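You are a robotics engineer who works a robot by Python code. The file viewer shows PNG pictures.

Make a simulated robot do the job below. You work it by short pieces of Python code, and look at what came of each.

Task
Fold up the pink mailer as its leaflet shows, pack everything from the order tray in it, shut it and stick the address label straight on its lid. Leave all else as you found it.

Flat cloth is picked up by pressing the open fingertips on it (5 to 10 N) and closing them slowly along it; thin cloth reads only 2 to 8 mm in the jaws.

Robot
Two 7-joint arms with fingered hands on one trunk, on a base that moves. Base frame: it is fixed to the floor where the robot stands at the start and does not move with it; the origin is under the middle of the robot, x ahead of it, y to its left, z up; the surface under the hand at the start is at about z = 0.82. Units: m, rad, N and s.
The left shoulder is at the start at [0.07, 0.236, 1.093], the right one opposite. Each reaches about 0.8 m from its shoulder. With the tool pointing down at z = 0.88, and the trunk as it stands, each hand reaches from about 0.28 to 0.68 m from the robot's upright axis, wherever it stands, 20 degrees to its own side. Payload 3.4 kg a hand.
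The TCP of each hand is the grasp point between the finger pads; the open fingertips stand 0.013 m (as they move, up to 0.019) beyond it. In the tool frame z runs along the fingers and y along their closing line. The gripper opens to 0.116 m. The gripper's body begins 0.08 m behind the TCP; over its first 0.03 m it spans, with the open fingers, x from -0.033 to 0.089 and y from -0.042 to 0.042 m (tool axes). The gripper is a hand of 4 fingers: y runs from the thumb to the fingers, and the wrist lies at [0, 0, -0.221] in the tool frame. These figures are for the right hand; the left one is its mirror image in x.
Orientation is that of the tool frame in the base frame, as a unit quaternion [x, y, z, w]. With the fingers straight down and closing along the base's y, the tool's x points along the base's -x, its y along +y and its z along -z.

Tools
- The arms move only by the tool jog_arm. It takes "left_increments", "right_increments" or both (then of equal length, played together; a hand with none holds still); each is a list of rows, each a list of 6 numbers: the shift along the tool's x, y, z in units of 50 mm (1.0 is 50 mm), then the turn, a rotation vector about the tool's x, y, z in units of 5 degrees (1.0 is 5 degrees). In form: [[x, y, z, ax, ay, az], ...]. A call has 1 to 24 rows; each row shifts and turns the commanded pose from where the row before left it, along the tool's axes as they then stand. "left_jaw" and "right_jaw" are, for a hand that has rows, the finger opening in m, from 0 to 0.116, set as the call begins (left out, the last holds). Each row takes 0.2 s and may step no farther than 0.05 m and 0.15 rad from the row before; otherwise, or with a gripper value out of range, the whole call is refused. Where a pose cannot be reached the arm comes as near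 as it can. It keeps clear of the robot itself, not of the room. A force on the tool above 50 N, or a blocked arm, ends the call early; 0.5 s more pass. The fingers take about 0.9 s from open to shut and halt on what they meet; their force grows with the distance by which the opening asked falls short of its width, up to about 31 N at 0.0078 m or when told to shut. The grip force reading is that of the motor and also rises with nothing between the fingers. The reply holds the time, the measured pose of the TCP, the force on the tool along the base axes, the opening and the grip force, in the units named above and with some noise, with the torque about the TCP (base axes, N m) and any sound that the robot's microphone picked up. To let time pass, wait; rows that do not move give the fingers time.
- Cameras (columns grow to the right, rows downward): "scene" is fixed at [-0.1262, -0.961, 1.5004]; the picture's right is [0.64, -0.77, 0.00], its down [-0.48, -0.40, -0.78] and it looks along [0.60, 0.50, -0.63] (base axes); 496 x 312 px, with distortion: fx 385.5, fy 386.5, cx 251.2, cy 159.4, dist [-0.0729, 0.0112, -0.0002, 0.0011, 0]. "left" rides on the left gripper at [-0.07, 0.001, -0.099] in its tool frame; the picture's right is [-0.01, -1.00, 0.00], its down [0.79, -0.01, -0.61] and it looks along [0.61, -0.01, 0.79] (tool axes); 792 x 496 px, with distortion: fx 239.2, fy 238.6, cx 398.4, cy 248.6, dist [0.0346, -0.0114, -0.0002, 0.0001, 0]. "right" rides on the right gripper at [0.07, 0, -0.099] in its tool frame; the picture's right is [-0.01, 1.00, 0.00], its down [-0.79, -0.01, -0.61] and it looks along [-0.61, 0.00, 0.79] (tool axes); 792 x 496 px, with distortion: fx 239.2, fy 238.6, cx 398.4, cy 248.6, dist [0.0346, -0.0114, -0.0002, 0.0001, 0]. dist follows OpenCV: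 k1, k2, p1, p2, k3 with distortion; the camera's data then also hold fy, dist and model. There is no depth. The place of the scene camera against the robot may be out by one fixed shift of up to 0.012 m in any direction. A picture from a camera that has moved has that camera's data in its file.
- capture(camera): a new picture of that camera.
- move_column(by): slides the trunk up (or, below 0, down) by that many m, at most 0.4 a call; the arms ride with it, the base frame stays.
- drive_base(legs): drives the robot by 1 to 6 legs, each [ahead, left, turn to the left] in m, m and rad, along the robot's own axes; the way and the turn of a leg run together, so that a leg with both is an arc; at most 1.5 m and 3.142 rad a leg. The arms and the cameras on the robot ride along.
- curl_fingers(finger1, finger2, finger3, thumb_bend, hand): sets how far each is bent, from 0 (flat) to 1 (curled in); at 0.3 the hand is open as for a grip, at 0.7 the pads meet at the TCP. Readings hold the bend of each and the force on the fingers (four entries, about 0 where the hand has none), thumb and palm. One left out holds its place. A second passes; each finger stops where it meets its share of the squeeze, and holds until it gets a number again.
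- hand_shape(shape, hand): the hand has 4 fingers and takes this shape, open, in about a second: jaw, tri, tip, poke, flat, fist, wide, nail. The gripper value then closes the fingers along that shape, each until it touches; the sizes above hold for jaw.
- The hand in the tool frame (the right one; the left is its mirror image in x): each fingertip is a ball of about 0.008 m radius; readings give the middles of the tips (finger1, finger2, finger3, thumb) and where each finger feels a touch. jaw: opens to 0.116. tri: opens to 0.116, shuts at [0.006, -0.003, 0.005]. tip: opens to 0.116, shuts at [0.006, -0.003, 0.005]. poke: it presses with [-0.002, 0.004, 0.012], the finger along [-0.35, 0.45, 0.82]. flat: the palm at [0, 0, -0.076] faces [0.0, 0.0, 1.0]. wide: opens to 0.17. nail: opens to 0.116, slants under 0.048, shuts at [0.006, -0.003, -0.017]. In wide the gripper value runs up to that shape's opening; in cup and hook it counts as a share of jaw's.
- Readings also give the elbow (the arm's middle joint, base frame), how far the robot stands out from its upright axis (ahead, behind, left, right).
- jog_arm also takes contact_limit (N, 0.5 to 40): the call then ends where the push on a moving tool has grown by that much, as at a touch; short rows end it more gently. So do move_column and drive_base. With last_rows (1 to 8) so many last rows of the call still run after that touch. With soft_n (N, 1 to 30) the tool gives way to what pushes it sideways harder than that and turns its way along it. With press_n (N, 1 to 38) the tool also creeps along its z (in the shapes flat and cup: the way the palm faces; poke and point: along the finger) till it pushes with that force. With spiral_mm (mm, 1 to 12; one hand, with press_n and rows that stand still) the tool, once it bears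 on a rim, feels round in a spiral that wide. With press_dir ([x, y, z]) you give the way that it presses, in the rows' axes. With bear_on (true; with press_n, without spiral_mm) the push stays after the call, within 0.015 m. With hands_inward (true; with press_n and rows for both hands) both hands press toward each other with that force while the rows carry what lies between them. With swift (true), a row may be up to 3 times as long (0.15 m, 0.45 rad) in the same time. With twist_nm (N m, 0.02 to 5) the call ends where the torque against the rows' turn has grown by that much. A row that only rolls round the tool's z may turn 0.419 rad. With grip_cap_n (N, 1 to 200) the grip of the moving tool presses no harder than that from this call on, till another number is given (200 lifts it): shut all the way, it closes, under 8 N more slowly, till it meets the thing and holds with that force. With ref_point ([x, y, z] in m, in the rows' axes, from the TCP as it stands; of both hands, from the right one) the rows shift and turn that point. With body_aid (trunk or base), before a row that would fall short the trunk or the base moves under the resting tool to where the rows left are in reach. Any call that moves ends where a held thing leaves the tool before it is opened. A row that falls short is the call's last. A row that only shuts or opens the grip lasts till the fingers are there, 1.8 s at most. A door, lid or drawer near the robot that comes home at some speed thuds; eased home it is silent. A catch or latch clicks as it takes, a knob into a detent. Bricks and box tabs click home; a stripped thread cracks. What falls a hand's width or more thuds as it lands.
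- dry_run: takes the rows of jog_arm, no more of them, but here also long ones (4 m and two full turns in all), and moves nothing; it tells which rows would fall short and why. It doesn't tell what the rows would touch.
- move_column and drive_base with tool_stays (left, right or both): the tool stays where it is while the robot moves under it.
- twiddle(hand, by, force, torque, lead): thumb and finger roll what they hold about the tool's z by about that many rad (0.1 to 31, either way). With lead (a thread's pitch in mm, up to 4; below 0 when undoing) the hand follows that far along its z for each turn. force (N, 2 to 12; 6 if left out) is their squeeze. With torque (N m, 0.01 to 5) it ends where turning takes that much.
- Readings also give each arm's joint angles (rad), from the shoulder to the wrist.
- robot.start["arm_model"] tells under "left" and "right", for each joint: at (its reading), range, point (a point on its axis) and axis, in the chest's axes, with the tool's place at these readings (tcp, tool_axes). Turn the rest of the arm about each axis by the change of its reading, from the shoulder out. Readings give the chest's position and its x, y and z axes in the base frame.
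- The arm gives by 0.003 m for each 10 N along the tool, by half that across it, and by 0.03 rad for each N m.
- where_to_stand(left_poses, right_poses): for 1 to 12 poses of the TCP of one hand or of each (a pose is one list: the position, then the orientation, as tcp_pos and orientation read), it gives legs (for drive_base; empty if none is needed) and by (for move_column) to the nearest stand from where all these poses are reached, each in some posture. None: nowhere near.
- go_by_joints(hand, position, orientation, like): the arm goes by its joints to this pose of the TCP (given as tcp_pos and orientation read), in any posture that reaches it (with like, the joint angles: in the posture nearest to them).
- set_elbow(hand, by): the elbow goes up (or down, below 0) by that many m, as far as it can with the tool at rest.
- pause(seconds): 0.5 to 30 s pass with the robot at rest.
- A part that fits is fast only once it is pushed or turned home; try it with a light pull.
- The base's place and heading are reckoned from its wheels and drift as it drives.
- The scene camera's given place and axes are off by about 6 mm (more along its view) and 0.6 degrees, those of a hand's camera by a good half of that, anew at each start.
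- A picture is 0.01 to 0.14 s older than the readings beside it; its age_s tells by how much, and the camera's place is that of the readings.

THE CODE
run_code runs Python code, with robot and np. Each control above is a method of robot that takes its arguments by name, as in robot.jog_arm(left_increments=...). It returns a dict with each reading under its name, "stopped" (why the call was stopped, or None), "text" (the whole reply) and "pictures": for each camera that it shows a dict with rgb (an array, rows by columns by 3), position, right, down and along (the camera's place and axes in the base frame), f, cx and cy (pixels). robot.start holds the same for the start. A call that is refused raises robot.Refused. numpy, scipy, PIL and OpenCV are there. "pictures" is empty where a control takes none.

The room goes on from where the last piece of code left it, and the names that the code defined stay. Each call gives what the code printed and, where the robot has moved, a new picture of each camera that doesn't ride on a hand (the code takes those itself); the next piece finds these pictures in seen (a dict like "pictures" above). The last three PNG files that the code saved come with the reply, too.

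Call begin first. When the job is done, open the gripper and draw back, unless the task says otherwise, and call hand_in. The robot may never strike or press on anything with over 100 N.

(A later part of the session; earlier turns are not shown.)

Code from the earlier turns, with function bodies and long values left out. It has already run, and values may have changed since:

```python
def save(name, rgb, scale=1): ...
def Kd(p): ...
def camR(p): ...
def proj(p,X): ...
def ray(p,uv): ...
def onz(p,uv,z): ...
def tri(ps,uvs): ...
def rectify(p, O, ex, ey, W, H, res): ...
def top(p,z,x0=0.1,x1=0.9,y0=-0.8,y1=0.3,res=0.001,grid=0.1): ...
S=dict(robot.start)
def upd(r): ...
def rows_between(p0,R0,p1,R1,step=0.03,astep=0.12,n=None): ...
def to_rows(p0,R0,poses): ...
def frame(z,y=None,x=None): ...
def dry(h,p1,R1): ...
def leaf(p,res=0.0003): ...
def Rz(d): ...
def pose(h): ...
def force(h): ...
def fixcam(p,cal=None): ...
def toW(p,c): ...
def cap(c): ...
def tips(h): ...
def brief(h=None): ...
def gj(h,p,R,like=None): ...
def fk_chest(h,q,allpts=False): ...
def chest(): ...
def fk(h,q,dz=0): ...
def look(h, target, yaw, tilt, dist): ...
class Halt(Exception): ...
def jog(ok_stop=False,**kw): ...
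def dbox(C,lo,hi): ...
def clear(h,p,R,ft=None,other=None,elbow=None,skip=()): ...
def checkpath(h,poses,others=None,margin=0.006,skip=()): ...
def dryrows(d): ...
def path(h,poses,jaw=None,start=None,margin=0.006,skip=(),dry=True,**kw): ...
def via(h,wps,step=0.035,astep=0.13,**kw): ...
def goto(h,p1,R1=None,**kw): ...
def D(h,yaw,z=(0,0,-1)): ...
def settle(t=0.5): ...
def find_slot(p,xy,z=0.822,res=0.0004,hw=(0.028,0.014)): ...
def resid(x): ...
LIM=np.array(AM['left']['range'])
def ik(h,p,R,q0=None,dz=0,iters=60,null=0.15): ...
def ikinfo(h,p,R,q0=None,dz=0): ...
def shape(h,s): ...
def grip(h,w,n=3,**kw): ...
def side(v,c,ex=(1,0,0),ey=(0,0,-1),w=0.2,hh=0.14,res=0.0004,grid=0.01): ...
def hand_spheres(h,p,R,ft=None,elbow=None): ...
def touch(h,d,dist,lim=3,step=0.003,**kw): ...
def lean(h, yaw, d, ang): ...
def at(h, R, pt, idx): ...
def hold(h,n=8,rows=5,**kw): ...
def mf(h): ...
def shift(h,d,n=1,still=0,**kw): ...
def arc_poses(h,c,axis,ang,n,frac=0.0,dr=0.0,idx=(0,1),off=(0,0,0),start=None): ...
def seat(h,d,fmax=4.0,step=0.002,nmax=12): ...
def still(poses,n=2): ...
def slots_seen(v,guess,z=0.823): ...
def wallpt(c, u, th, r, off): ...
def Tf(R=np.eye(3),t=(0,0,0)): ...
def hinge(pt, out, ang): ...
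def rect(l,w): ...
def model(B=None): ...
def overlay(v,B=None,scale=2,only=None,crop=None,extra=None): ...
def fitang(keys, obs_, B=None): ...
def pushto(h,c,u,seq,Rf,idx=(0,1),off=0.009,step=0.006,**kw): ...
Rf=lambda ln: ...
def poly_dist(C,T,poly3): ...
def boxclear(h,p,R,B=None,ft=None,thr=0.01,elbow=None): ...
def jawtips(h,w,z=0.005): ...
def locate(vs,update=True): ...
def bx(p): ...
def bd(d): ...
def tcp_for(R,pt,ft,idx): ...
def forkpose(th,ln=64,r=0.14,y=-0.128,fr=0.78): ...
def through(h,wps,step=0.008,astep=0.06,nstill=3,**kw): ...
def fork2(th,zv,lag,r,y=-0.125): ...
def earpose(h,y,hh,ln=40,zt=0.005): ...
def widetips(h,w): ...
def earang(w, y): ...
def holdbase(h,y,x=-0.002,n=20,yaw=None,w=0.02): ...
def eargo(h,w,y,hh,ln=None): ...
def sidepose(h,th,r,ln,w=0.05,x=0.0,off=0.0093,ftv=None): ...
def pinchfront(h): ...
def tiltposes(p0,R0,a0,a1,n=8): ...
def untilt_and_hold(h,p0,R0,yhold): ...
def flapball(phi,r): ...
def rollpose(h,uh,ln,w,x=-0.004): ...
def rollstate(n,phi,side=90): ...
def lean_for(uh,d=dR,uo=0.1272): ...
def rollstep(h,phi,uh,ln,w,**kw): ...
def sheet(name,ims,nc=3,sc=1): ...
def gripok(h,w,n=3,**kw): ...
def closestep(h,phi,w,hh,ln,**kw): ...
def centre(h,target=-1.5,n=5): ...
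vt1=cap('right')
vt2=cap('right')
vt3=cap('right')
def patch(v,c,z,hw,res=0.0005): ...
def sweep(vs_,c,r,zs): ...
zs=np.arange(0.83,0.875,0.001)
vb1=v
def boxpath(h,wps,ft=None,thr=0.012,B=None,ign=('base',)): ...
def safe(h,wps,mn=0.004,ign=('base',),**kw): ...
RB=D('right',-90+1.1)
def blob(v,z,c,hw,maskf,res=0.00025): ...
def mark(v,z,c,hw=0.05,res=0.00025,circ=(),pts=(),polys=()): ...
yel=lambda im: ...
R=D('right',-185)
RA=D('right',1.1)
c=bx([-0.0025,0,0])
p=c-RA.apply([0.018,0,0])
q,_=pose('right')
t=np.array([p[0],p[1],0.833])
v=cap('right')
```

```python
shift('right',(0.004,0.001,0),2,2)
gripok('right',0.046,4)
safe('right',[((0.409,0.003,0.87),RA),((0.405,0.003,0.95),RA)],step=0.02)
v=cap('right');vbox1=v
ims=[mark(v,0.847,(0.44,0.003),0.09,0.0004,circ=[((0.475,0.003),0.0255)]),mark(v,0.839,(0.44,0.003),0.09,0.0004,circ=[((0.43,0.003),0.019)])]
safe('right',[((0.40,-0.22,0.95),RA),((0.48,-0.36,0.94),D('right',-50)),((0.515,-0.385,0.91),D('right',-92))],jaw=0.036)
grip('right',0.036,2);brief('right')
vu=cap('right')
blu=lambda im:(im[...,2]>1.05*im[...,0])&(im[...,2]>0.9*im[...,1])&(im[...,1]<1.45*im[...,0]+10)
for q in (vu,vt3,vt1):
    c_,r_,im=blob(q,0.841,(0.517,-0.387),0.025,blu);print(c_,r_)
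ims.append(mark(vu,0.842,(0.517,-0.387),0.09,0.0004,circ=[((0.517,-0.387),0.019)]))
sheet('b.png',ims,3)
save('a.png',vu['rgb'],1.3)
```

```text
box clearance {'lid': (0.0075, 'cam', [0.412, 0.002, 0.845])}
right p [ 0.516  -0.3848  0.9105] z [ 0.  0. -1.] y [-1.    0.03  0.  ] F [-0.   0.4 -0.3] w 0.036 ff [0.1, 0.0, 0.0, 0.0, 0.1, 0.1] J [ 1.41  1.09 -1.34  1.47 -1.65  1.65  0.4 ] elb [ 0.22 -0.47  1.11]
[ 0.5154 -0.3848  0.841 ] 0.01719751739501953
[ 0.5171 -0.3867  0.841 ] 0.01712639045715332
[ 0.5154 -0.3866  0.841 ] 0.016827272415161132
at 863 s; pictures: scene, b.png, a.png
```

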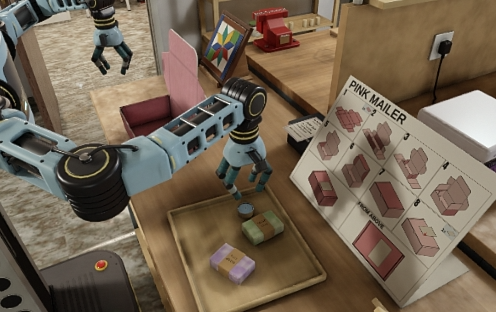

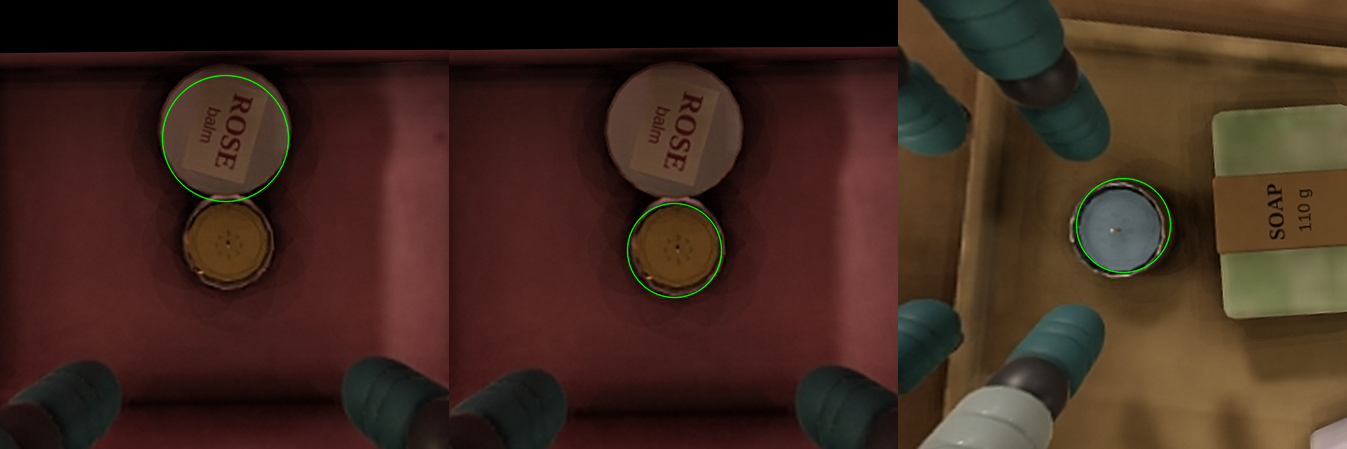

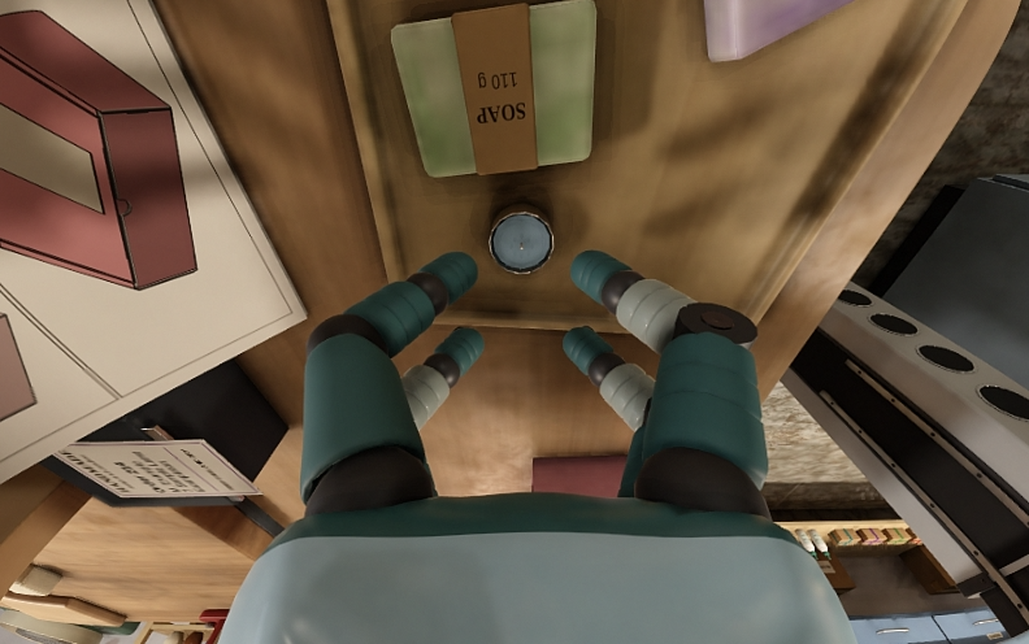

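```python
R=D('right',-92);p=np.array([0.5157,-0.386])
goto('right',(p[0],p[1],0.865),R,skip=('tray',),step=0.015)
grip('right',0.036,2)
q,_=pose('right');t=np.array([p[0],p[1],0.836])
r=touch('right',t-q,np.linalg.norm(t-q),lim=2,step=0.0025);brief('right');print(tips('right'))
q,_=pose('right')
assert q[2]<0.843
shift('right',(p[0]-q[0],p[1]-q[1],0.0004),1,1)
gripok('right',0.008,6,grip_cap_n=6)
brief('right');print(np.array(S['right_fingertips']))
shift('right',(0,0,0.03),5,2);brief('right')
v=cap('right');save('a.png',v['rgb'],1.3)
```

```text
>> stopped in row 12 (right hand): the force on the tool changed by as much as was asked; the commanded pose now lies on the row's line, as far along as the tool got
right p [ 0.5161 -0.3855  0.8403] z [-0. -0. -1.] y [-1.    0.03  0.  ] F [-0.7  0.2 -0.3] w 0.0365 ff [0.0, 0.0, 0.0, 0.0, 0.1, 0.0] J [ 1.28  1.08 -1.38  1.44 -1.7   1.49  0.39] elb [ 0.22 -0.46  1.09]
[[ 0.4896 -0.4041  0.8352]
 [ 0.491  -0.366   0.8359]
 [ 0.5429 -0.3676  0.8354]
 [ 0.5409 -0.4048  0.8356]]
right p [ 0.5175 -0.3865  0.8391] z [ 0.  0. -1.] y [-1.    0.03  0.  ] F [-0.9  0.4 -0.6] w 0.0145 ff [6.3, 2.0, 6.3, 0.0, 1.2, 0.0] J [ 1.28  1.08 -1.38  1.44 -1.7   1.49  0.39] elb [ 0.22 -0.46  1.09]
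[[ 0.0196  0.0139  0.0042]
 [-0.0196  0.012   0.0033]
 [-0.0188 -0.0158  0.0038]
 [ 0.019  -0.0107  0.0026]]
right p [ 0.514  -0.3856  0.8692] z [ 0.  0. -1.] y [-1.    0.03  0.  ] F [-0.2  0.8 -0.2] w 0.014 ff [7.0, 1.8, 7.6, 0.0, 2.4, 0.0] J [ 1.33  1.1  -1.35  1.47 -1.68  1.56  0.39] elb [ 0.22 -0.47  1.1 ]
at 872 s; pictures: scene, a.png
```

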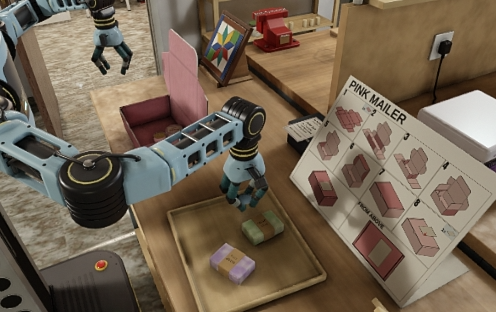

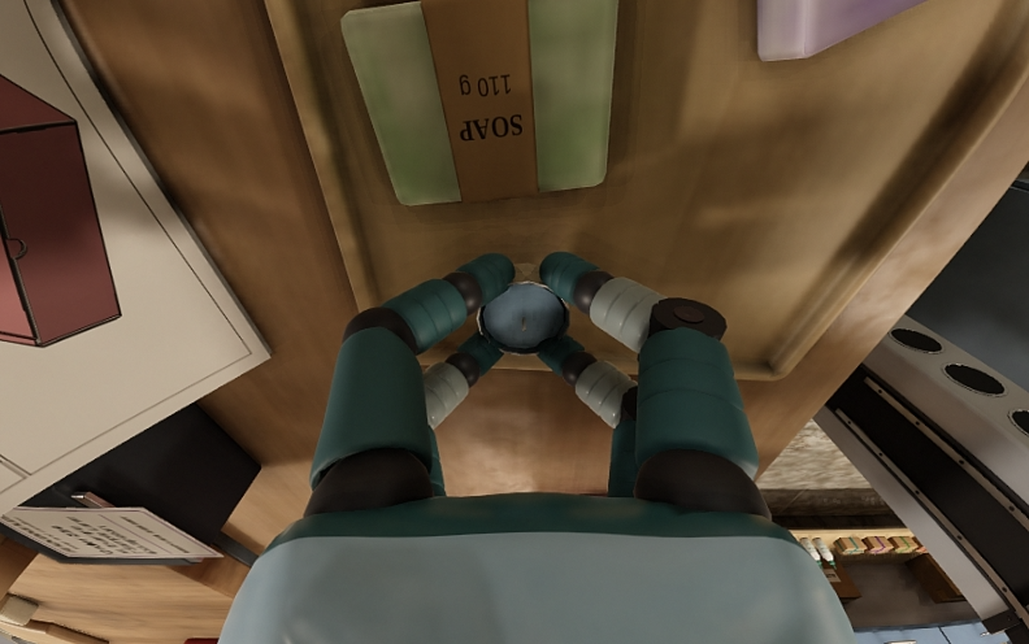

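```python
goto('right',(0.50,-0.38,0.90),D('right',-92),skip=('tray',))
safe('right',[((0.45,-0.33,0.95),D('right',-50)),((0.395,-0.2,0.95),RA),((0.39,0.002,0.95),RA)])
p=np.array([0.389,0.002])
safe('right',[((p[0],p[1],0.90),RA),((p[0],p[1],0.852),RA)],step=0.012)
grip('right',0.008,1)
q,_=pose('right');t=np.array([p[0],p[1],0.833])
r=touch('right',t-q,np.linalg.norm(t-q),lim=1.5,step=0.002);brief('right');print(tips('right'))
v=cap('right');save('a.png',overlay(v,scale=2),0.7)
```

```text
box clearance {'front': (0.0072, 'f', [0.389, 0.002, 0.852])}
  >> stopped in row 10 (right hand): the force on the tool changed by as much as was asked; the commanded pose now lies on the row's line, as far along as the tool got
right p [0.3915 0.0034 0.8363] z [-0. -0. -1.] y [ 0.02 -1.    0.  ] F [-0.1  0.3 -1. ] w 0.0151 ff [8.7, 1.9, 8.8, 0.1, 1.7, 0.1] J [ 1.33  0.33 -1.55  1.8  -1.81  1.57 -0.12] elb [ 0.33 -0.3   1.06]
[[ 0.4114 -0.0101  0.8321]
 [ 0.3725 -0.0094  0.8328]
 [ 0.3718  0.0178  0.8325]
 [ 0.4098  0.0153  0.8336]]
at 883 s; pictures: scene, a.png
```

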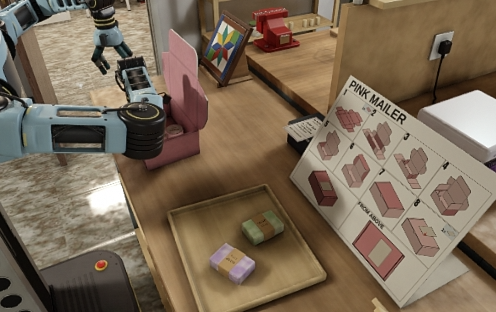

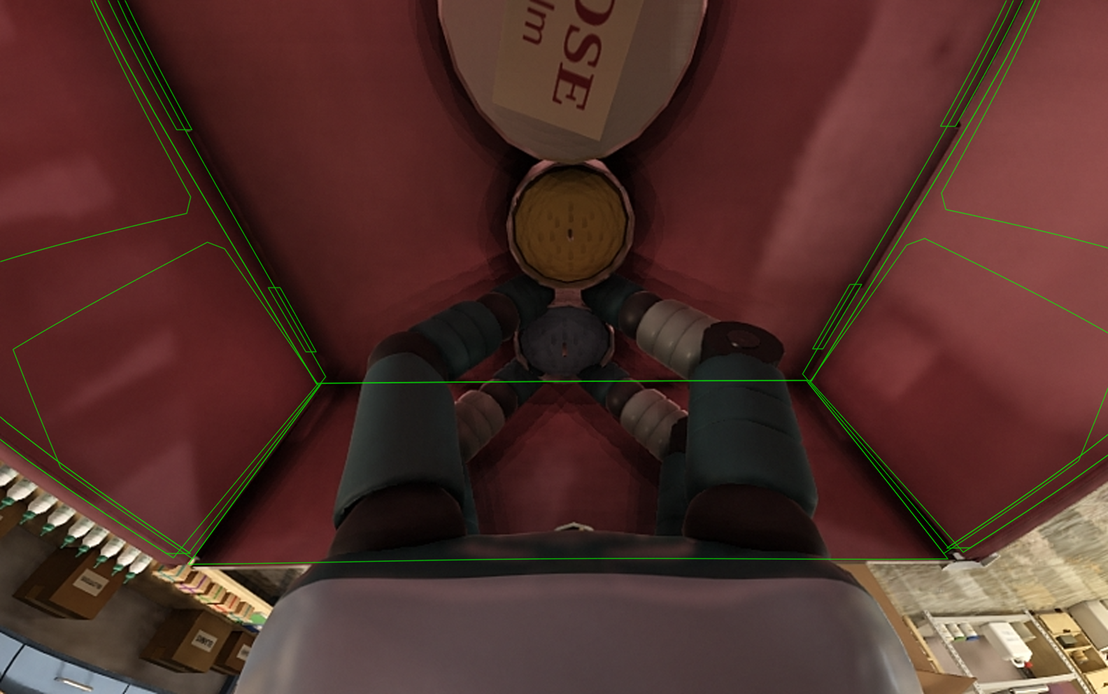

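```python
gripok('right',0.036,4)
safe('right',[((0.391,0.003,0.87),RA),((0.40,0.003,0.95),RA)],step=0.02)
v=cap('right');vbox2=v
ims=[mark(v,0.839,(0.44,0.003),0.09,0.0004,circ=[((0.432,0.002),0.019),((0.391,0.002),0.019)])]
safe('right',[((0.40,-0.22,0.95),RA),((0.48,-0.40,0.95),D('right',-50)),((0.52,-0.45,0.92),D('right',-88))],jaw=0.096)
grip('right',0.096,2);brief('right')
vg=cap('right')
def rectpoly(c,L,W,yaw): return [np.array(c[:2])+Rz(yaw).apply([a*L/2,b*W/2,0])[:2] for a,b in((1,1),(1,-1),(-1,-1),(-1,1))]
s,n=sweep([vg,vt1,vt2,vb1],(0.521,-0.455),0.024,zs);z=zs[np.argmax(s)];print(z,s.max())
ims.append(mark(vg,z,(0.521,-0.455),0.09,0.0004,polys=[rectpoly((0.521,-0.455),0.08,0.055,2)]))
s,n=sweep([vt1,vt2,vb1,vt3],(0.421,-0.510),0.024,zs);z=zs[np.argmax(s)];print(z,s.max())
ims.append(mark(vt2,z,(0.421,-0.510),0.09,0.0004,polys=[rectpoly((0.421,-0.510),0.078,0.054,-67)]))
sheet('b.png',ims,3)
save('a.png',vg['rgb'],1.3)
```

```text
box clearance {'front': (0.0093, 'f', [0.391, 0.002, 0.845])}
right p [ 0.5199 -0.4499  0.9203] z [ 0.  0. -1.] y [-1.   -0.03 -0.  ] F [-0.3  0.4  0.3] w 0.0954 ff [0.0, 0.0, 0.1, 0.0, 0.0, 0.0] J [ 1.35  1.12 -1.23  1.3  -1.7   1.68  0.13] elb [ 0.21 -0.47  1.11]
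0.854 0.88482684
0.854 0.8935018
at 893 s; pictures: scene, b.png, a.png
```

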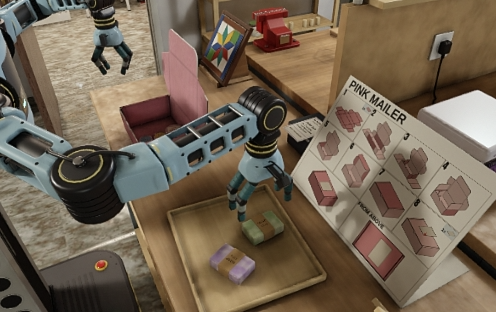

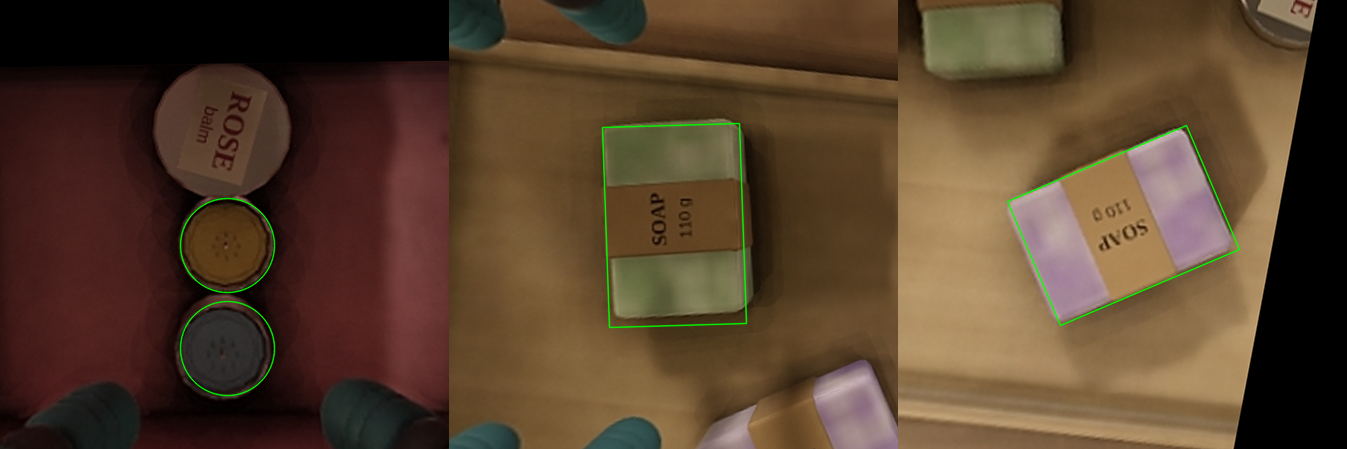

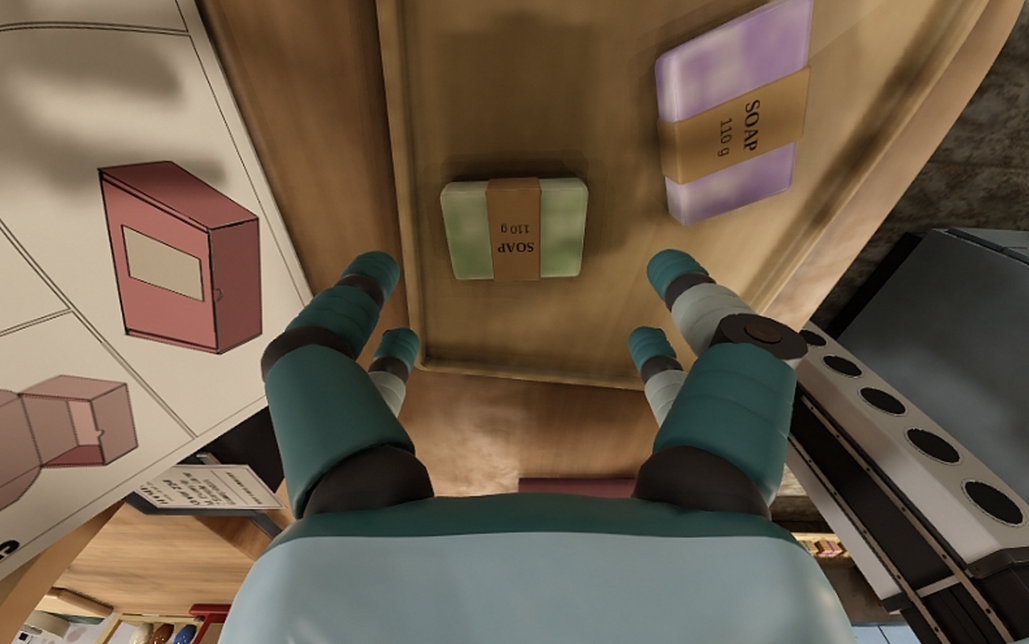

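```python
R=D('right',23);p=np.array([0.4207,-0.5095])
via('right',[((0.47,-0.48,0.93),D('right',-30)),((p[0],p[1],0.91),R)],jaw=0.094)
grip('right',0.094,2);brief('right')
v=cap('right')
im=mark(v,0.854,p,0.07,0.0003,polys=[rectpoly(p,0.078,0.054,-67)],pts=tips('right')[:,:2]);save('b.png',im)
goto('right',(p[0],p[1],0.875),R,skip=('tray',),step=0.015)
q,_=pose('right');t=np.array([p[0],p[1],0.8455])
r=touch('right',t-q,np.linalg.norm(t-q),lim=2,step=0.004);brief('right');print(tips('right'))
v=cap('right');save('a.png',v['rgb'],1.3)
```

```text
right p [ 0.4213 -0.5099  0.9103] z [ 0. -0. -1.] y [ 0.39 -0.92  0.  ] F [ 0.3 -0.8 -0.4] w 0.094 ff [0.0, 0.1, 0.1, 0.0, 0.0, 0.0] J [ 1.25  1.52 -1.21  1.61 -1.59  1.6  -1.88] elb [ 0.11 -0.51  1.12]
right p [ 0.4215 -0.5103  0.8446] z [ 0. -0. -1.] y [ 0.39 -0.92  0.  ] F [-0.2  0.   0.1] w 0.094 ff [0.1, 0.0, 0.0, 0.0, 0.0, 0.1] J [ 1.13  1.5  -1.28  1.58 -1.61  1.42 -1.88] elb [ 0.12 -0.5   1.11]
[[ 0.4606 -0.5536  0.8396]
 [ 0.4262 -0.5678  0.8414]
 [ 0.3824 -0.4677  0.8395]
 [ 0.4176 -0.4524  0.8393]]
at 901 s; pictures: scene, b.png, a.png
```

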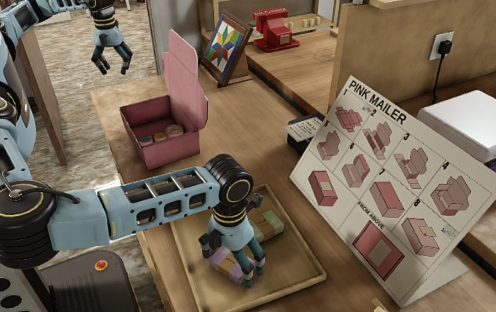

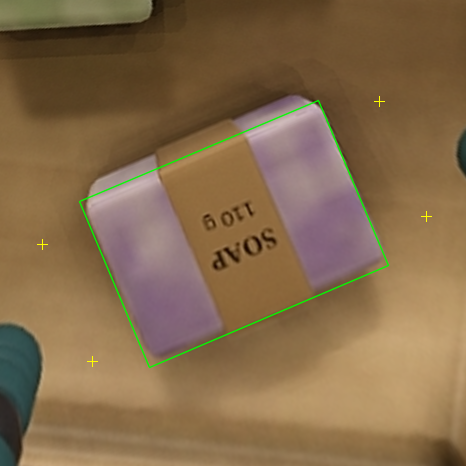

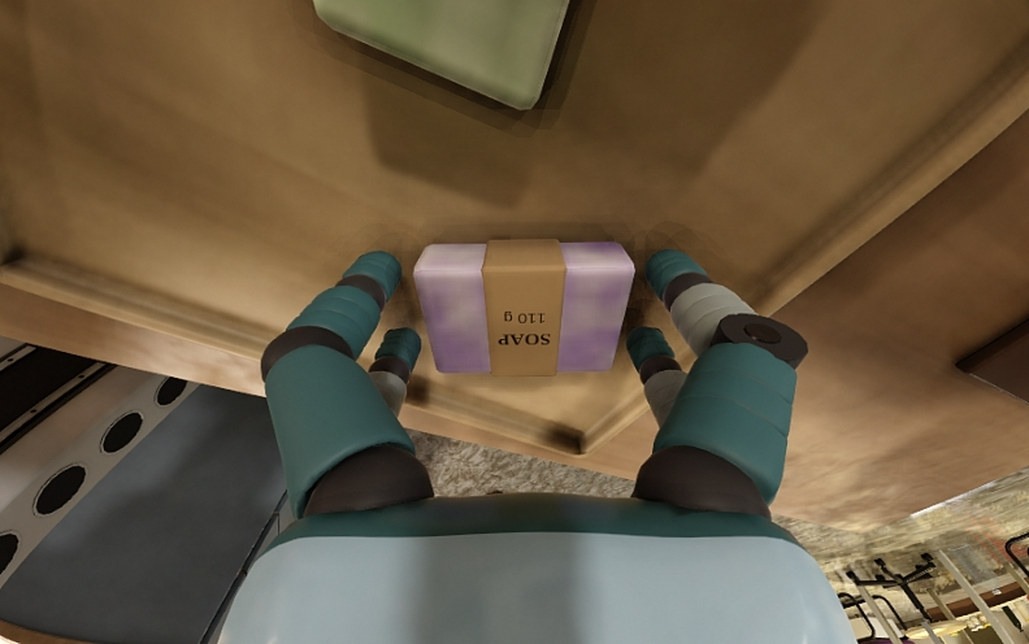

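```python
shift('right',(0,0,0.001),1,0)
gripok('right',0.066,6,grip_cap_n=12)
brief('right');print(np.array(S['right_fingertips']))
zpick=pose('right')[0][2]
shift('right',(0,0,0.05),6,2);brief('right')
assert min(S['right_finger_forces'][0],S['right_finger_forces'][1])>2 if 'right_finger_forces' in S else True
pp=bx([0,0.061,0])
safe('right',[((0.42,-0.45,0.95),D('right',-10)),((0.42,-0.33,0.955),D('right',-60)),((0.425,-0.22,0.955),RB),((0.425,pp[1],0.955),RB)])
grip('right',0.066,2);brief('right')
print(boxclear('right',[pp[0],pp[1],0.842],RB),boxclear('right',[pp[0],pp[1],0.842],RB,ft=jawtips('right',0.086)))
v=cap('right');save('a.png',overlay(v,scale=2),0.7)
```

```text
right p [ 0.4218 -0.5099  0.8453] z [ 0. -0. -1.] y [ 0.39 -0.92  0.  ] F [ 0.5 -1.  -0.1] w 0.0748 ff [9.7, 9.7, 9.1, 0.0, 10.1, 0.0] J [ 1.14  1.5  -1.28  1.59 -1.61  1.42 -1.88] elb [ 0.11 -0.5   1.11]
[[ 0.0193  0.0445  0.0051]
 [-0.0189  0.0445  0.0049]
 [-0.0195 -0.0455  0.0051]
 [ 0.0189 -0.0466  0.0061]]
right p [ 0.4222 -0.5093  0.8947] z [ 0. -0. -1.] y [ 0.39 -0.92  0.  ] F [ 0.1  0.3 -1.6] w 0.0748 ff [9.5, 9.7, 9.2, 0.0, 10.1, 0.1] J [ 1.2   1.51 -1.21  1.61 -1.6   1.56 -1.88] elb [ 0.12 -0.51  1.12]
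right p [0.4273 0.0642 0.9553] z [-0.  0. -1.] y [-1.   -0.01  0.  ] F [-0.9  0.4 -1.3] w 0.0746 ff [9.3, 9.7, 9.1, 0.0, 10.1, 0.0] J [ 1.53  0.07 -1.39  1.48 -1.62  1.74  1.38] elb [ 0.34 -0.23  1.13]
{'base': (0.0057, 'tip')} {'base': (0.0058, 'tip'), 'front': (0.0091, 'f'), 'back': (0.0096, 'f')}
at 913 s; pictures: scene, a.png
```

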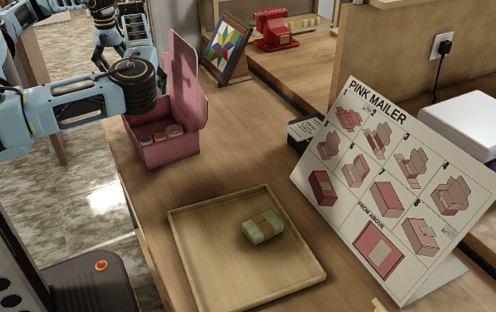

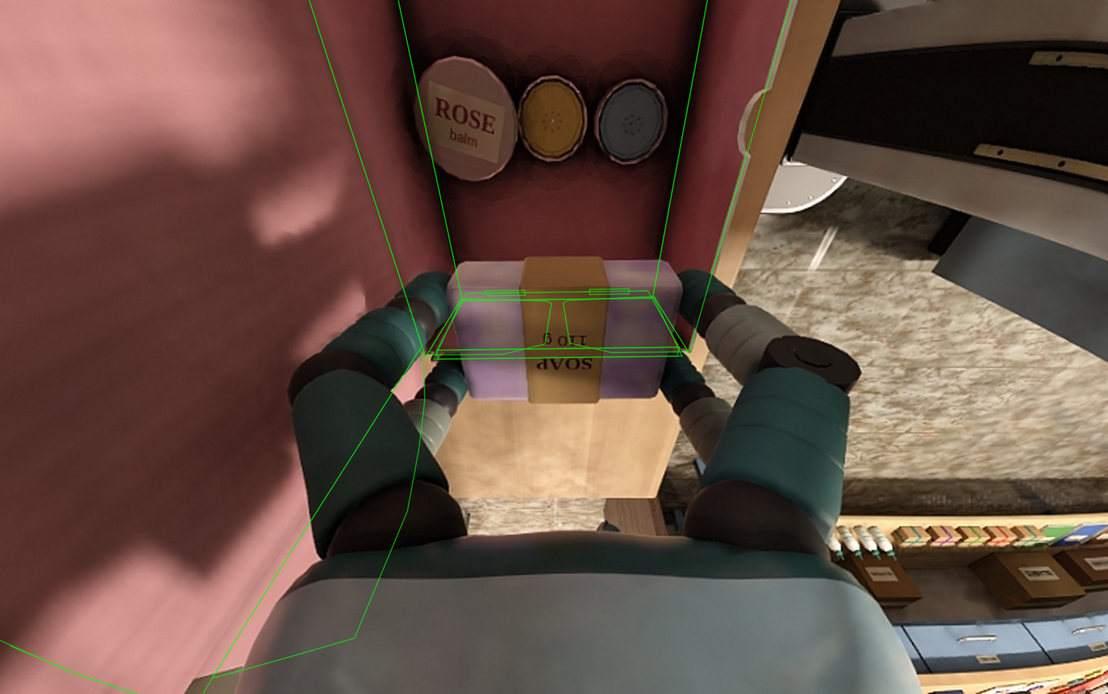

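```python
safe('right',[((pp[0],pp[1],0.91),RB),((pp[0],pp[1],0.858),RB)],step=0.012)
grip('right',0.066,1)
q,_=pose('right');t=np.array([pp[0],pp[1],0.836])
r=touch('right',t-q,np.linalg.norm(t-q),lim=2,step=0.002);brief('right');print(tips('right'))
assert pose('right')[0][2]<0.845
gripok('right',0.086,4)
safe('right',[((pp[0],pp[1],0.88),RB),((0.425,pp[1],0.955),RB)],step=0.02)
v=cap('right');save('a.png',overlay(v,scale=2),0.7)
safe('right',[((0.425,-0.24,0.955),RB),((0.48,-0.42,0.95),D('right',-40)),((0.5225,-0.4555,0.92),D('right',2))],jaw=0.07)
grip('right',0.07,2);brief('right')
v=cap('right');p=np.array([0.5225,-0.4555])
im=mark(v,0.854,p,0.07,0.0003,polys=[rectpoly(p,0.078,0.054,2)],pts=tips('right')[:,:2]);save('b.png',im)
```

```text
box clearance {'front': (0.012, 'f', [0.429, 0.064, 0.858]), 'lid': (0.0116, 'f', [0.429, 0.064, 0.858])}
  >> stopped in row 11 (right hand): the force on the tool changed by as much as was asked; the commanded pose now lies on the row's line, as far along as the tool got
right p [0.4299 0.065  0.8419] z [-0.  0. -1.] y [-1.   -0.02  0.  ] F [-0.5  0.1  0.5] w 0.0745 ff [9.7, 9.9, 9.2, 0.0, 9.9, 0.0] J [ 1.36  0.08 -1.55  1.45 -1.77  1.55  1.35] elb [ 0.34 -0.23  1.07]
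[[0.3858 0.0447 0.837 ]
 [0.385  0.0829 0.8372]
 [0.4748 0.0846 0.8366]
 [0.4749 0.0466 0.8368]]
box clearance {'front': (0.0106, 'f', [0.43, 0.065, 0.852]), 'back': (0.0097, 'f', [0.43, 0.065, 0.852]), 'lid': (0.0097, 'f', [0.43, 0.065, 0.852])}
right p [ 0.5265 -0.4584  0.9187] z [ 0.  0. -1.] y [ 0.04 -1.   -0.  ] F [-0.1 -0.4  0.4] w 0.0696 ff [0.0, 0.1, 0.0, 0.0, 0.0, 0.0] J [ 1.4   1.1  -1.3   1.24 -1.68  1.66 -1.48] elb [ 0.22 -0.46  1.12]
at 927 s; pictures: scene, a.png, b.png
```

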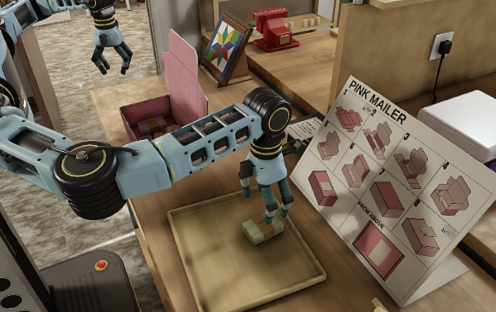

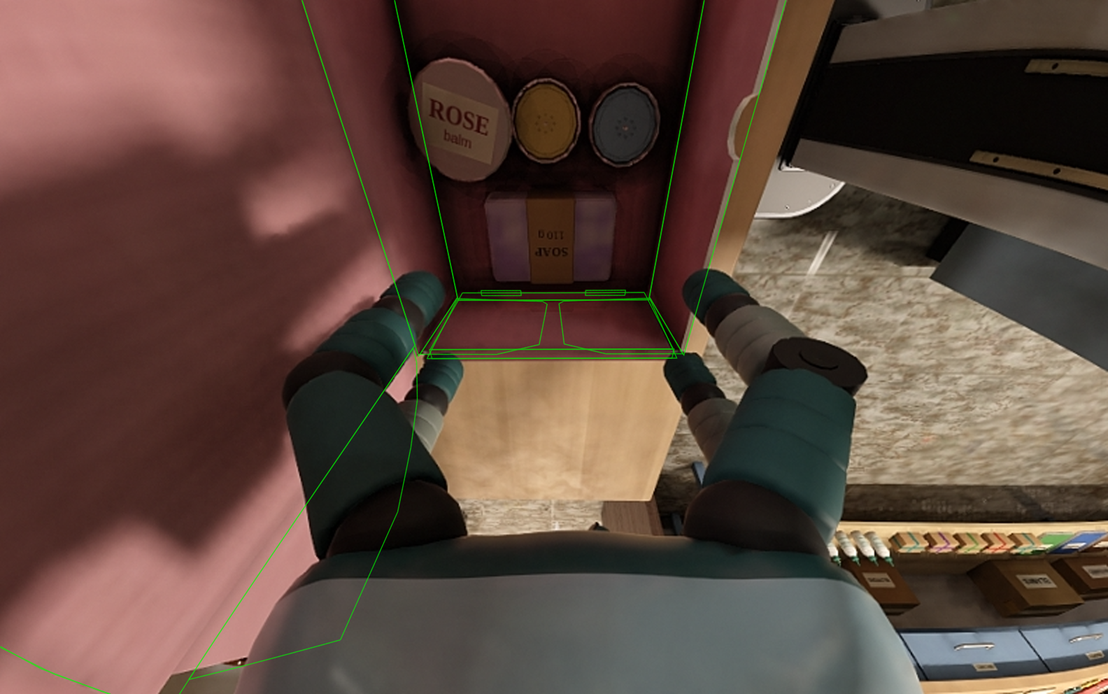

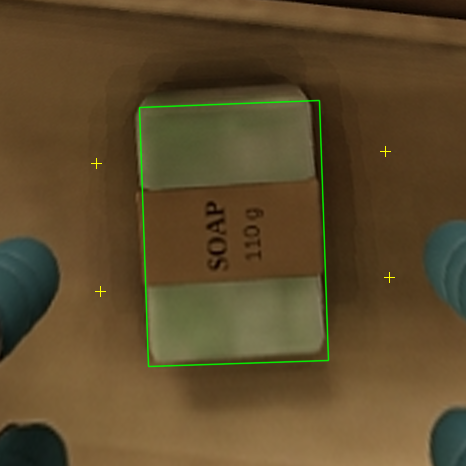

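```python
R=D('right',2.3);p=np.array([0.5228,-0.4548])
goto('right',(p[0],p[1],0.875),R,skip=('tray',),step=0.015);grip('right',0.07,2)
q,_=pose('right');t=np.array([p[0],p[1],0.846])
r=touch('right',t-q,np.linalg.norm(t-q),lim=2,step=0.004);brief('right')
assert not r['stopped']
gripok('right',0.044,6,grip_cap_n=12);brief('right')
p2=np.array([0.47,-0.455])
shift('right',(0,0,0.008),2,1)
goto('right',(p2[0],p2[1],0.854),R,skip=('tray',),step=0.012);grip('right',0.044,2)
r=touch('right',(0,0,-1),0.013,lim=2,step=0.002);brief('right')
p2=pose('right')[0]
gripok('right',0.07,4)
shift('right',(0,0,0.05),3,1)
R=D('right',2.3-90)
via('right',[((p2[0],p2[1],0.905),D('right',-45)),((p2[0],p2[1],0.905),R)],jaw=0.094,skip=('tray',))
grip('right',0.094,2);brief('right')
v=cap('right')
im=mark(v,0.854,p2,0.07,0.0003,polys=[rectpoly(p2,0.078,0.054,2.3)],pts=tips('right')[:,:2]);save('b.png',im)
```

```text
right p [ 0.5217 -0.4574  0.8452] z [ 0.  0. -1.] y [ 0.05 -1.   -0.  ] F [ 0.5 -0.2  0.5] w 0.0696 ff [0.1, 0.1, 0.1, 0.1, 0.1, 0.0] J [ 1.29  1.1  -1.34  1.24 -1.68  1.5  -1.49] elb [ 0.22 -0.47  1.09]
right p [ 0.5223 -0.4557  0.8445] z [ 0.  0. -1.] y [ 0.05 -1.   -0.  ] F [-0.5  0.5  0.6] w 0.0486 ff [10.3, 10.5, 9.9, 0.0, 10.8, 0.1] J [ 1.29  1.1  -1.34  1.24 -1.68  1.5  -1.49] elb [ 0.22 -0.47  1.09]
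  >> stopped in row 7 (right hand): the force on the tool changed by as much as was asked; the commanded pose now lies on the row's line, as far along as the tool got
right p [ 0.4698 -0.4535  0.8452] z [-0.01 -0.   -1.  ] y [ 0.04 -1.    0.  ] F [-0.1 -1.   0.9] w 0.0487 ff [10.9, 10.6, 10.2, 0.0, 11.2, 0.0] J [ 1.24  1.3  -1.34  1.53 -1.66  1.48 -1.38] elb [ 0.17 -0.49  1.1 ]
right p [ 0.471  -0.453   0.9044] z [ 0. -0. -1.] y [-1.   -0.05 -0.  ] F [0.2 0.5 0.2] w 0.0934 ff [0.0, 0.0, 0.0, 0.0, 0.1, 0.1] J [ 1.28  1.31 -1.21  1.55 -1.65  1.65  0.18] elb [ 0.17 -0.49  1.11]
at 945 s; pictures: scene, b.png
```

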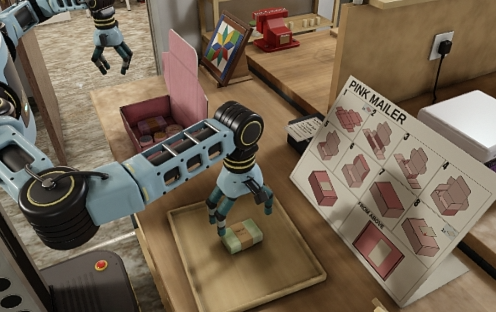

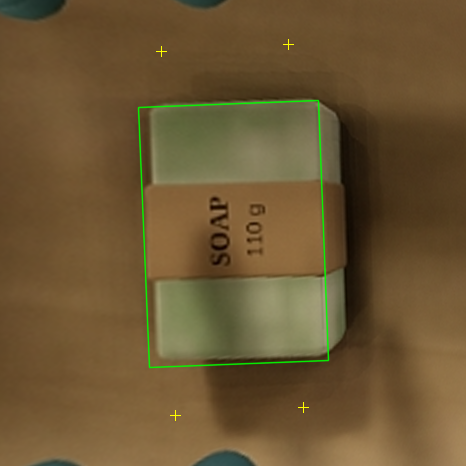

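```python
p=p2[:2]+[0.0006,-0.0012];R=D('right',-88.3)
goto('right',(p[0],p[1],0.875),R,skip=('tray',),step=0.015);grip('right',0.094,2)
q,_=pose('right');t=np.array([p[0],p[1],0.846])
r=touch('right',t-q,np.linalg.norm(t-q),lim=2,step=0.004);brief('right')
assert not r['stopped']
gripok('right',0.066,6,grip_cap_n=12);brief('right')
shift('right',(0,0,0.05),6,2);brief('right')
assert 0.07<S['right_opening']<0.08 if 'right_opening' in S else True
pp=bx([0,-0.058,0])
safe('right',[((0.44,-0.40,0.95),RB),((0.425,-0.25,0.955),RB),((0.425,pp[1],0.955),RB)])
grip('right',0.066,2);brief('right')
v=cap('right');save('a.png',overlay(v,scale=2),0.7)
```

```text
right p [ 0.4708 -0.4544  0.8455] z [ 0.    0.01 -1.  ] y [-1.   -0.03 -0.  ] F [ 0.2 -0.2  0.7] w 0.0934 ff [0.0, 0.1, 0.2, 0.0, 0.0, 0.0] J [ 1.21  1.3  -1.31  1.52 -1.66  1.48  0.19] elb [ 0.17 -0.49  1.1 ]
right p [ 0.4708 -0.4544  0.8454] z [ 0.    0.01 -1.  ] y [-1.   -0.03 -0.  ] F [-0.1  0.1  0. ] w 0.0744 ff [9.7, 9.8, 8.8, 0.1, 10.5, 0.0] J [ 1.21  1.3  -1.31  1.52 -1.66  1.48  0.19] elb [ 0.17 -0.49  1.1 ]
right p [ 0.4705 -0.4529  0.8957] z [ 0.    0.01 -1.  ] y [-1.   -0.03 -0.  ] F [ 0.7  0.3 -1. ] w 0.0744 ff [9.7, 9.8, 8.9, 0.1, 10.5, 0.1] J [ 1.28  1.32 -1.25  1.55 -1.64  1.61  0.2 ] elb [ 0.16 -0.49  1.11]
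right p [ 0.4262 -0.0547  0.9524] z [-0. -0. -1.] y [-1.   -0.02  0.  ] F [ 0.   0.8 -1.9] w 0.0743 ff [9.6, 9.6, 8.7, 0.0, 10.4, 0.1] J [ 1.5   0.48 -1.35  1.82 -1.59  1.77  1.32] elb [ 0.33 -0.34  1.12]
at 957 s; pictures: scene, a.png
```

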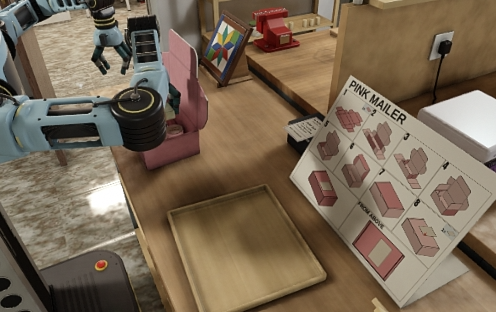

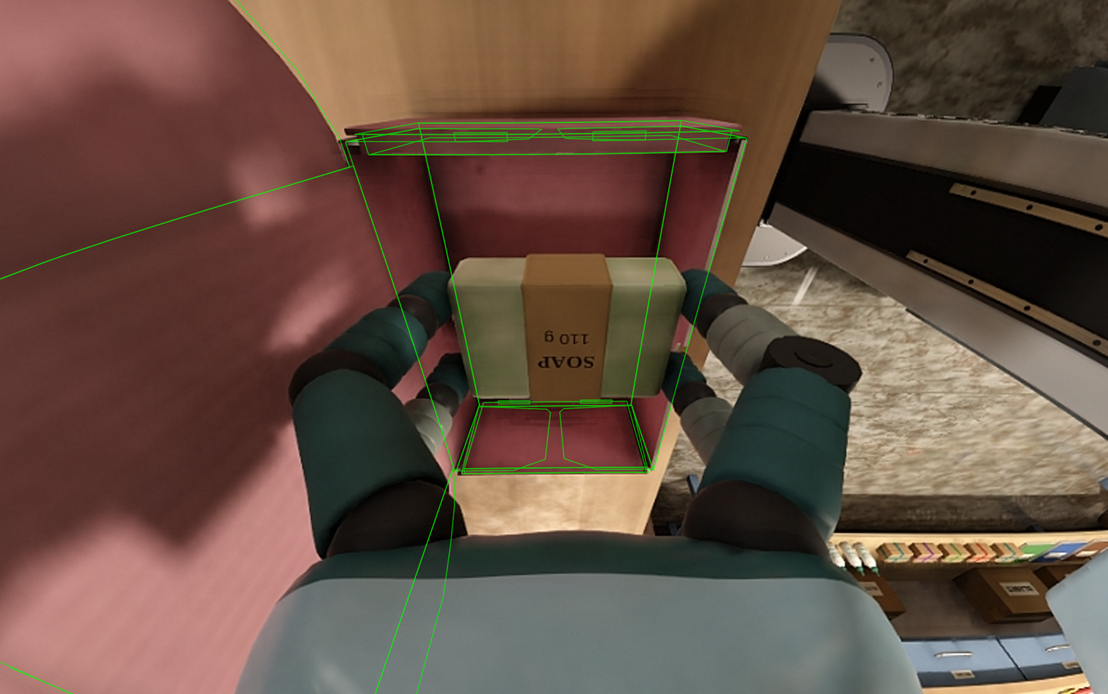

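```python
safe('right',[((pp[0],pp[1],0.91),RB),((pp[0],pp[1],0.858),RB)],step=0.012)
grip('right',0.066,1)
q,_=pose('right');t=np.array([pp[0],pp[1],0.836])
r=touch('right',t-q,np.linalg.norm(t-q),lim=2,step=0.002);brief('right')
assert pose('right')[0][2]<0.845
gripok('right',0.086,4,grip_cap_n=200)
safe('right',[((pp[0],pp[1],0.88),RB),((0.42,pp[1],0.955),RB)],step=0.02)
safe('right',[((0.385,-0.02,0.97),D('right',-45)),((0.385,0.0,0.97),RA)],jaw=0.116)
grip('right',0.116,2)
v=cap('right');vpack=v;save('a.png',overlay(v,scale=2),0.8)
im=top(v,0.845,0.33,0.53,-0.14,0.14,0.0003,0);save('b.png',np.clip(im.astype(float)*1.6,0,255).astype(np.uint8))
```

```text
box clearance {'lid': (0.0111, 'f', [0.432, -0.055, 0.858]), 'front': (0.0115, 'f', [0.432, -0.055, 0.858])}
  >> stopped in row 11 (right hand): the force on the tool changed by as much as was asked; the commanded pose now lies on the row's line, as far along as the tool got
right p [ 0.4326 -0.0541  0.8412] z [ 0.  0. -1.] y [-1.   -0.02 -0.  ] F [ 1.  -1.3 -0.6] w 0.0742 ff [9.8, 9.5, 9.2, 0.0, 10.5, 0.0] J [ 1.33  0.49 -1.5   1.79 -1.79  1.57  1.27] elb [ 0.32 -0.34  1.07]
box clearance {'front': (0.0104, 'f', [0.432, -0.054, 0.851]), 'back': (0.0095, 'f', [0.432, -0.054, 0.851]), 'lid': (0.0094, 'f', [0.432, -0.054, 0.851])}
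at 969 s; pictures: scene, a.png, b.png
```

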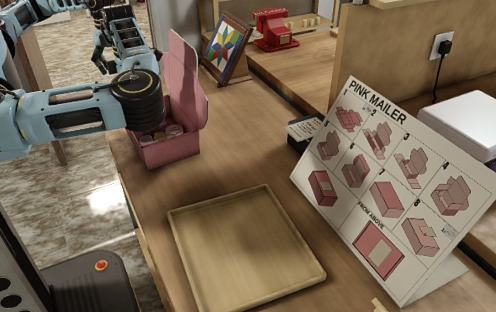

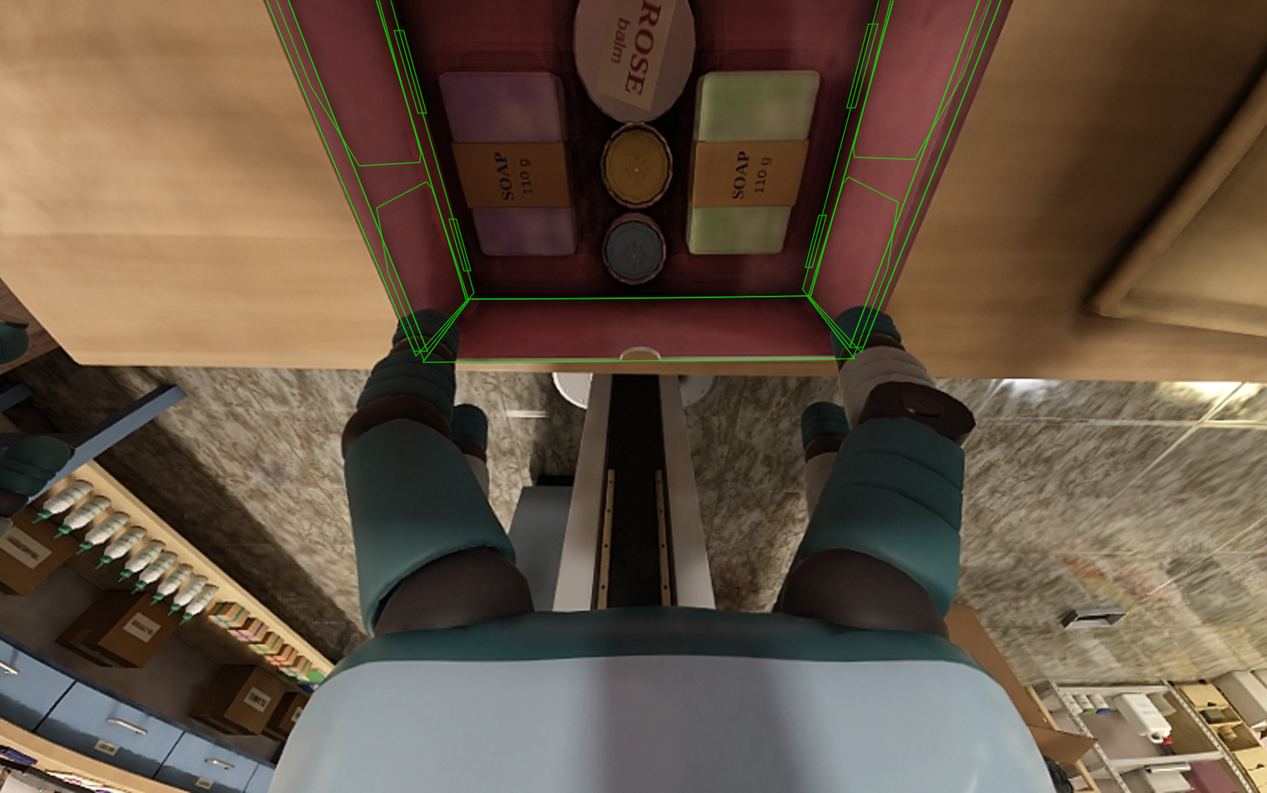

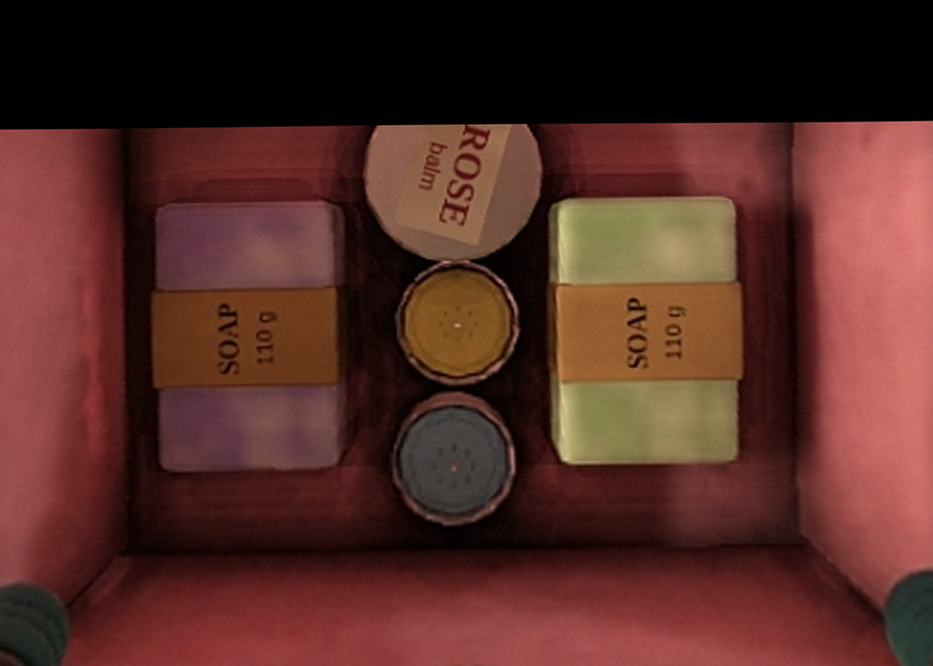

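```python
print(LIM)
F,Wp=model()
print(F['lid'].round(3));print(F['tuck'].round(3));print(F['dustL'].round(3));print(F['dustR'].round(3))
print([k for k in S.keys()])
```

```text
[[-1.1519  2.9671]
 [-0.4014  2.5656]
 [-2.5656  2.5656]
 [ 0.0349  2.5133]
 [-2.8623  2.8623]
 [-2.0071  2.0071]
 [-3.002   3.002 ]]
[[ 0.052 -0.019 -0.998  0.512]
 [ 0.001  1.    -0.019  0.005]
 [ 0.999  0.     0.052  0.898]
 [ 0.     0.     0.     1.   ]]
[[ 0.052 -0.019 -0.998  0.52 ]
 [ 0.001  1.    -0.019  0.005]
 [ 0.999  0.     0.052  1.047]
 [ 0.     0.     0.     1.   ]]
[[-0.019 -0.052 -0.998  0.51 ]
 [ 1.    -0.001 -0.019  0.112]
 [ 0.    -0.999  0.052  0.898]
 [ 0.     0.     0.     1.   ]]
[[-0.033  0.052 -0.998  0.514]
 [-0.999  0.001  0.033 -0.102]
 [ 0.003  0.999  0.052  0.898]
 [ 0.     0.     0.     1.   ]]
['stopped', 'text', 'clock', 'left_tcp_pos', 'left_orientation', 'left_ft_force', 'left_moment', 'left_grip_width', 'left_grip_force', 'left_shape', 'left_bend', 'left_finger forces', 'left_fingertips', 'left_joint angles', 'left_elbow', 'right_tcp_pos', 'right_orientation', 'right_ft_force', 'right_moment', 'right_grip_width', 'right_grip_force', 'right_shape', 'right_bend', 'right_finger forces', 'right_fingertips', 'right_joint angles', 'right_elbow', 'trunk travel left (down, up)', 'robot x, y, heading', 'stands out', 'chest position', 'chest axes', 'pictures', 'arm_model', "right joints allow a turn about the tool's z of", 'right hand out of reach, approached as far as the arm can', "left joints allow a turn about the tool's z of", 'left_mean force', 'right_mean force', 'left_touch', 'right_touch', 'stops so far', 'stopped in row 4 (right hand)', 'stopped in row 3 (left hand)', 'stopped in row 9 (left hand)', 'stopped in row 7 (left hand)', 'stopped in row 8 (right hand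)', 'stopped in row 11 (left hand)', 'right_still pressing with', 'stopped in row 7 (right hand)', 'stopped in row 10 (left hand)', 'stopped in row 6 (right hand)', 'stopped in row 12 (left hand)', 'left_still pressing with', 'stopped in row 3 (right hand)', 'stopped in row 1 (right hand)', 'stopped in row 10 (right hand)', 'heard', 'stopped in row 6 (left hand)', 'stopped in row 4 (left hand)', 'stopped in row 12 (right hand)', 'stopped in row 11 (right hand)']
at 969 s; pictures: none, as the robot has not moved
```

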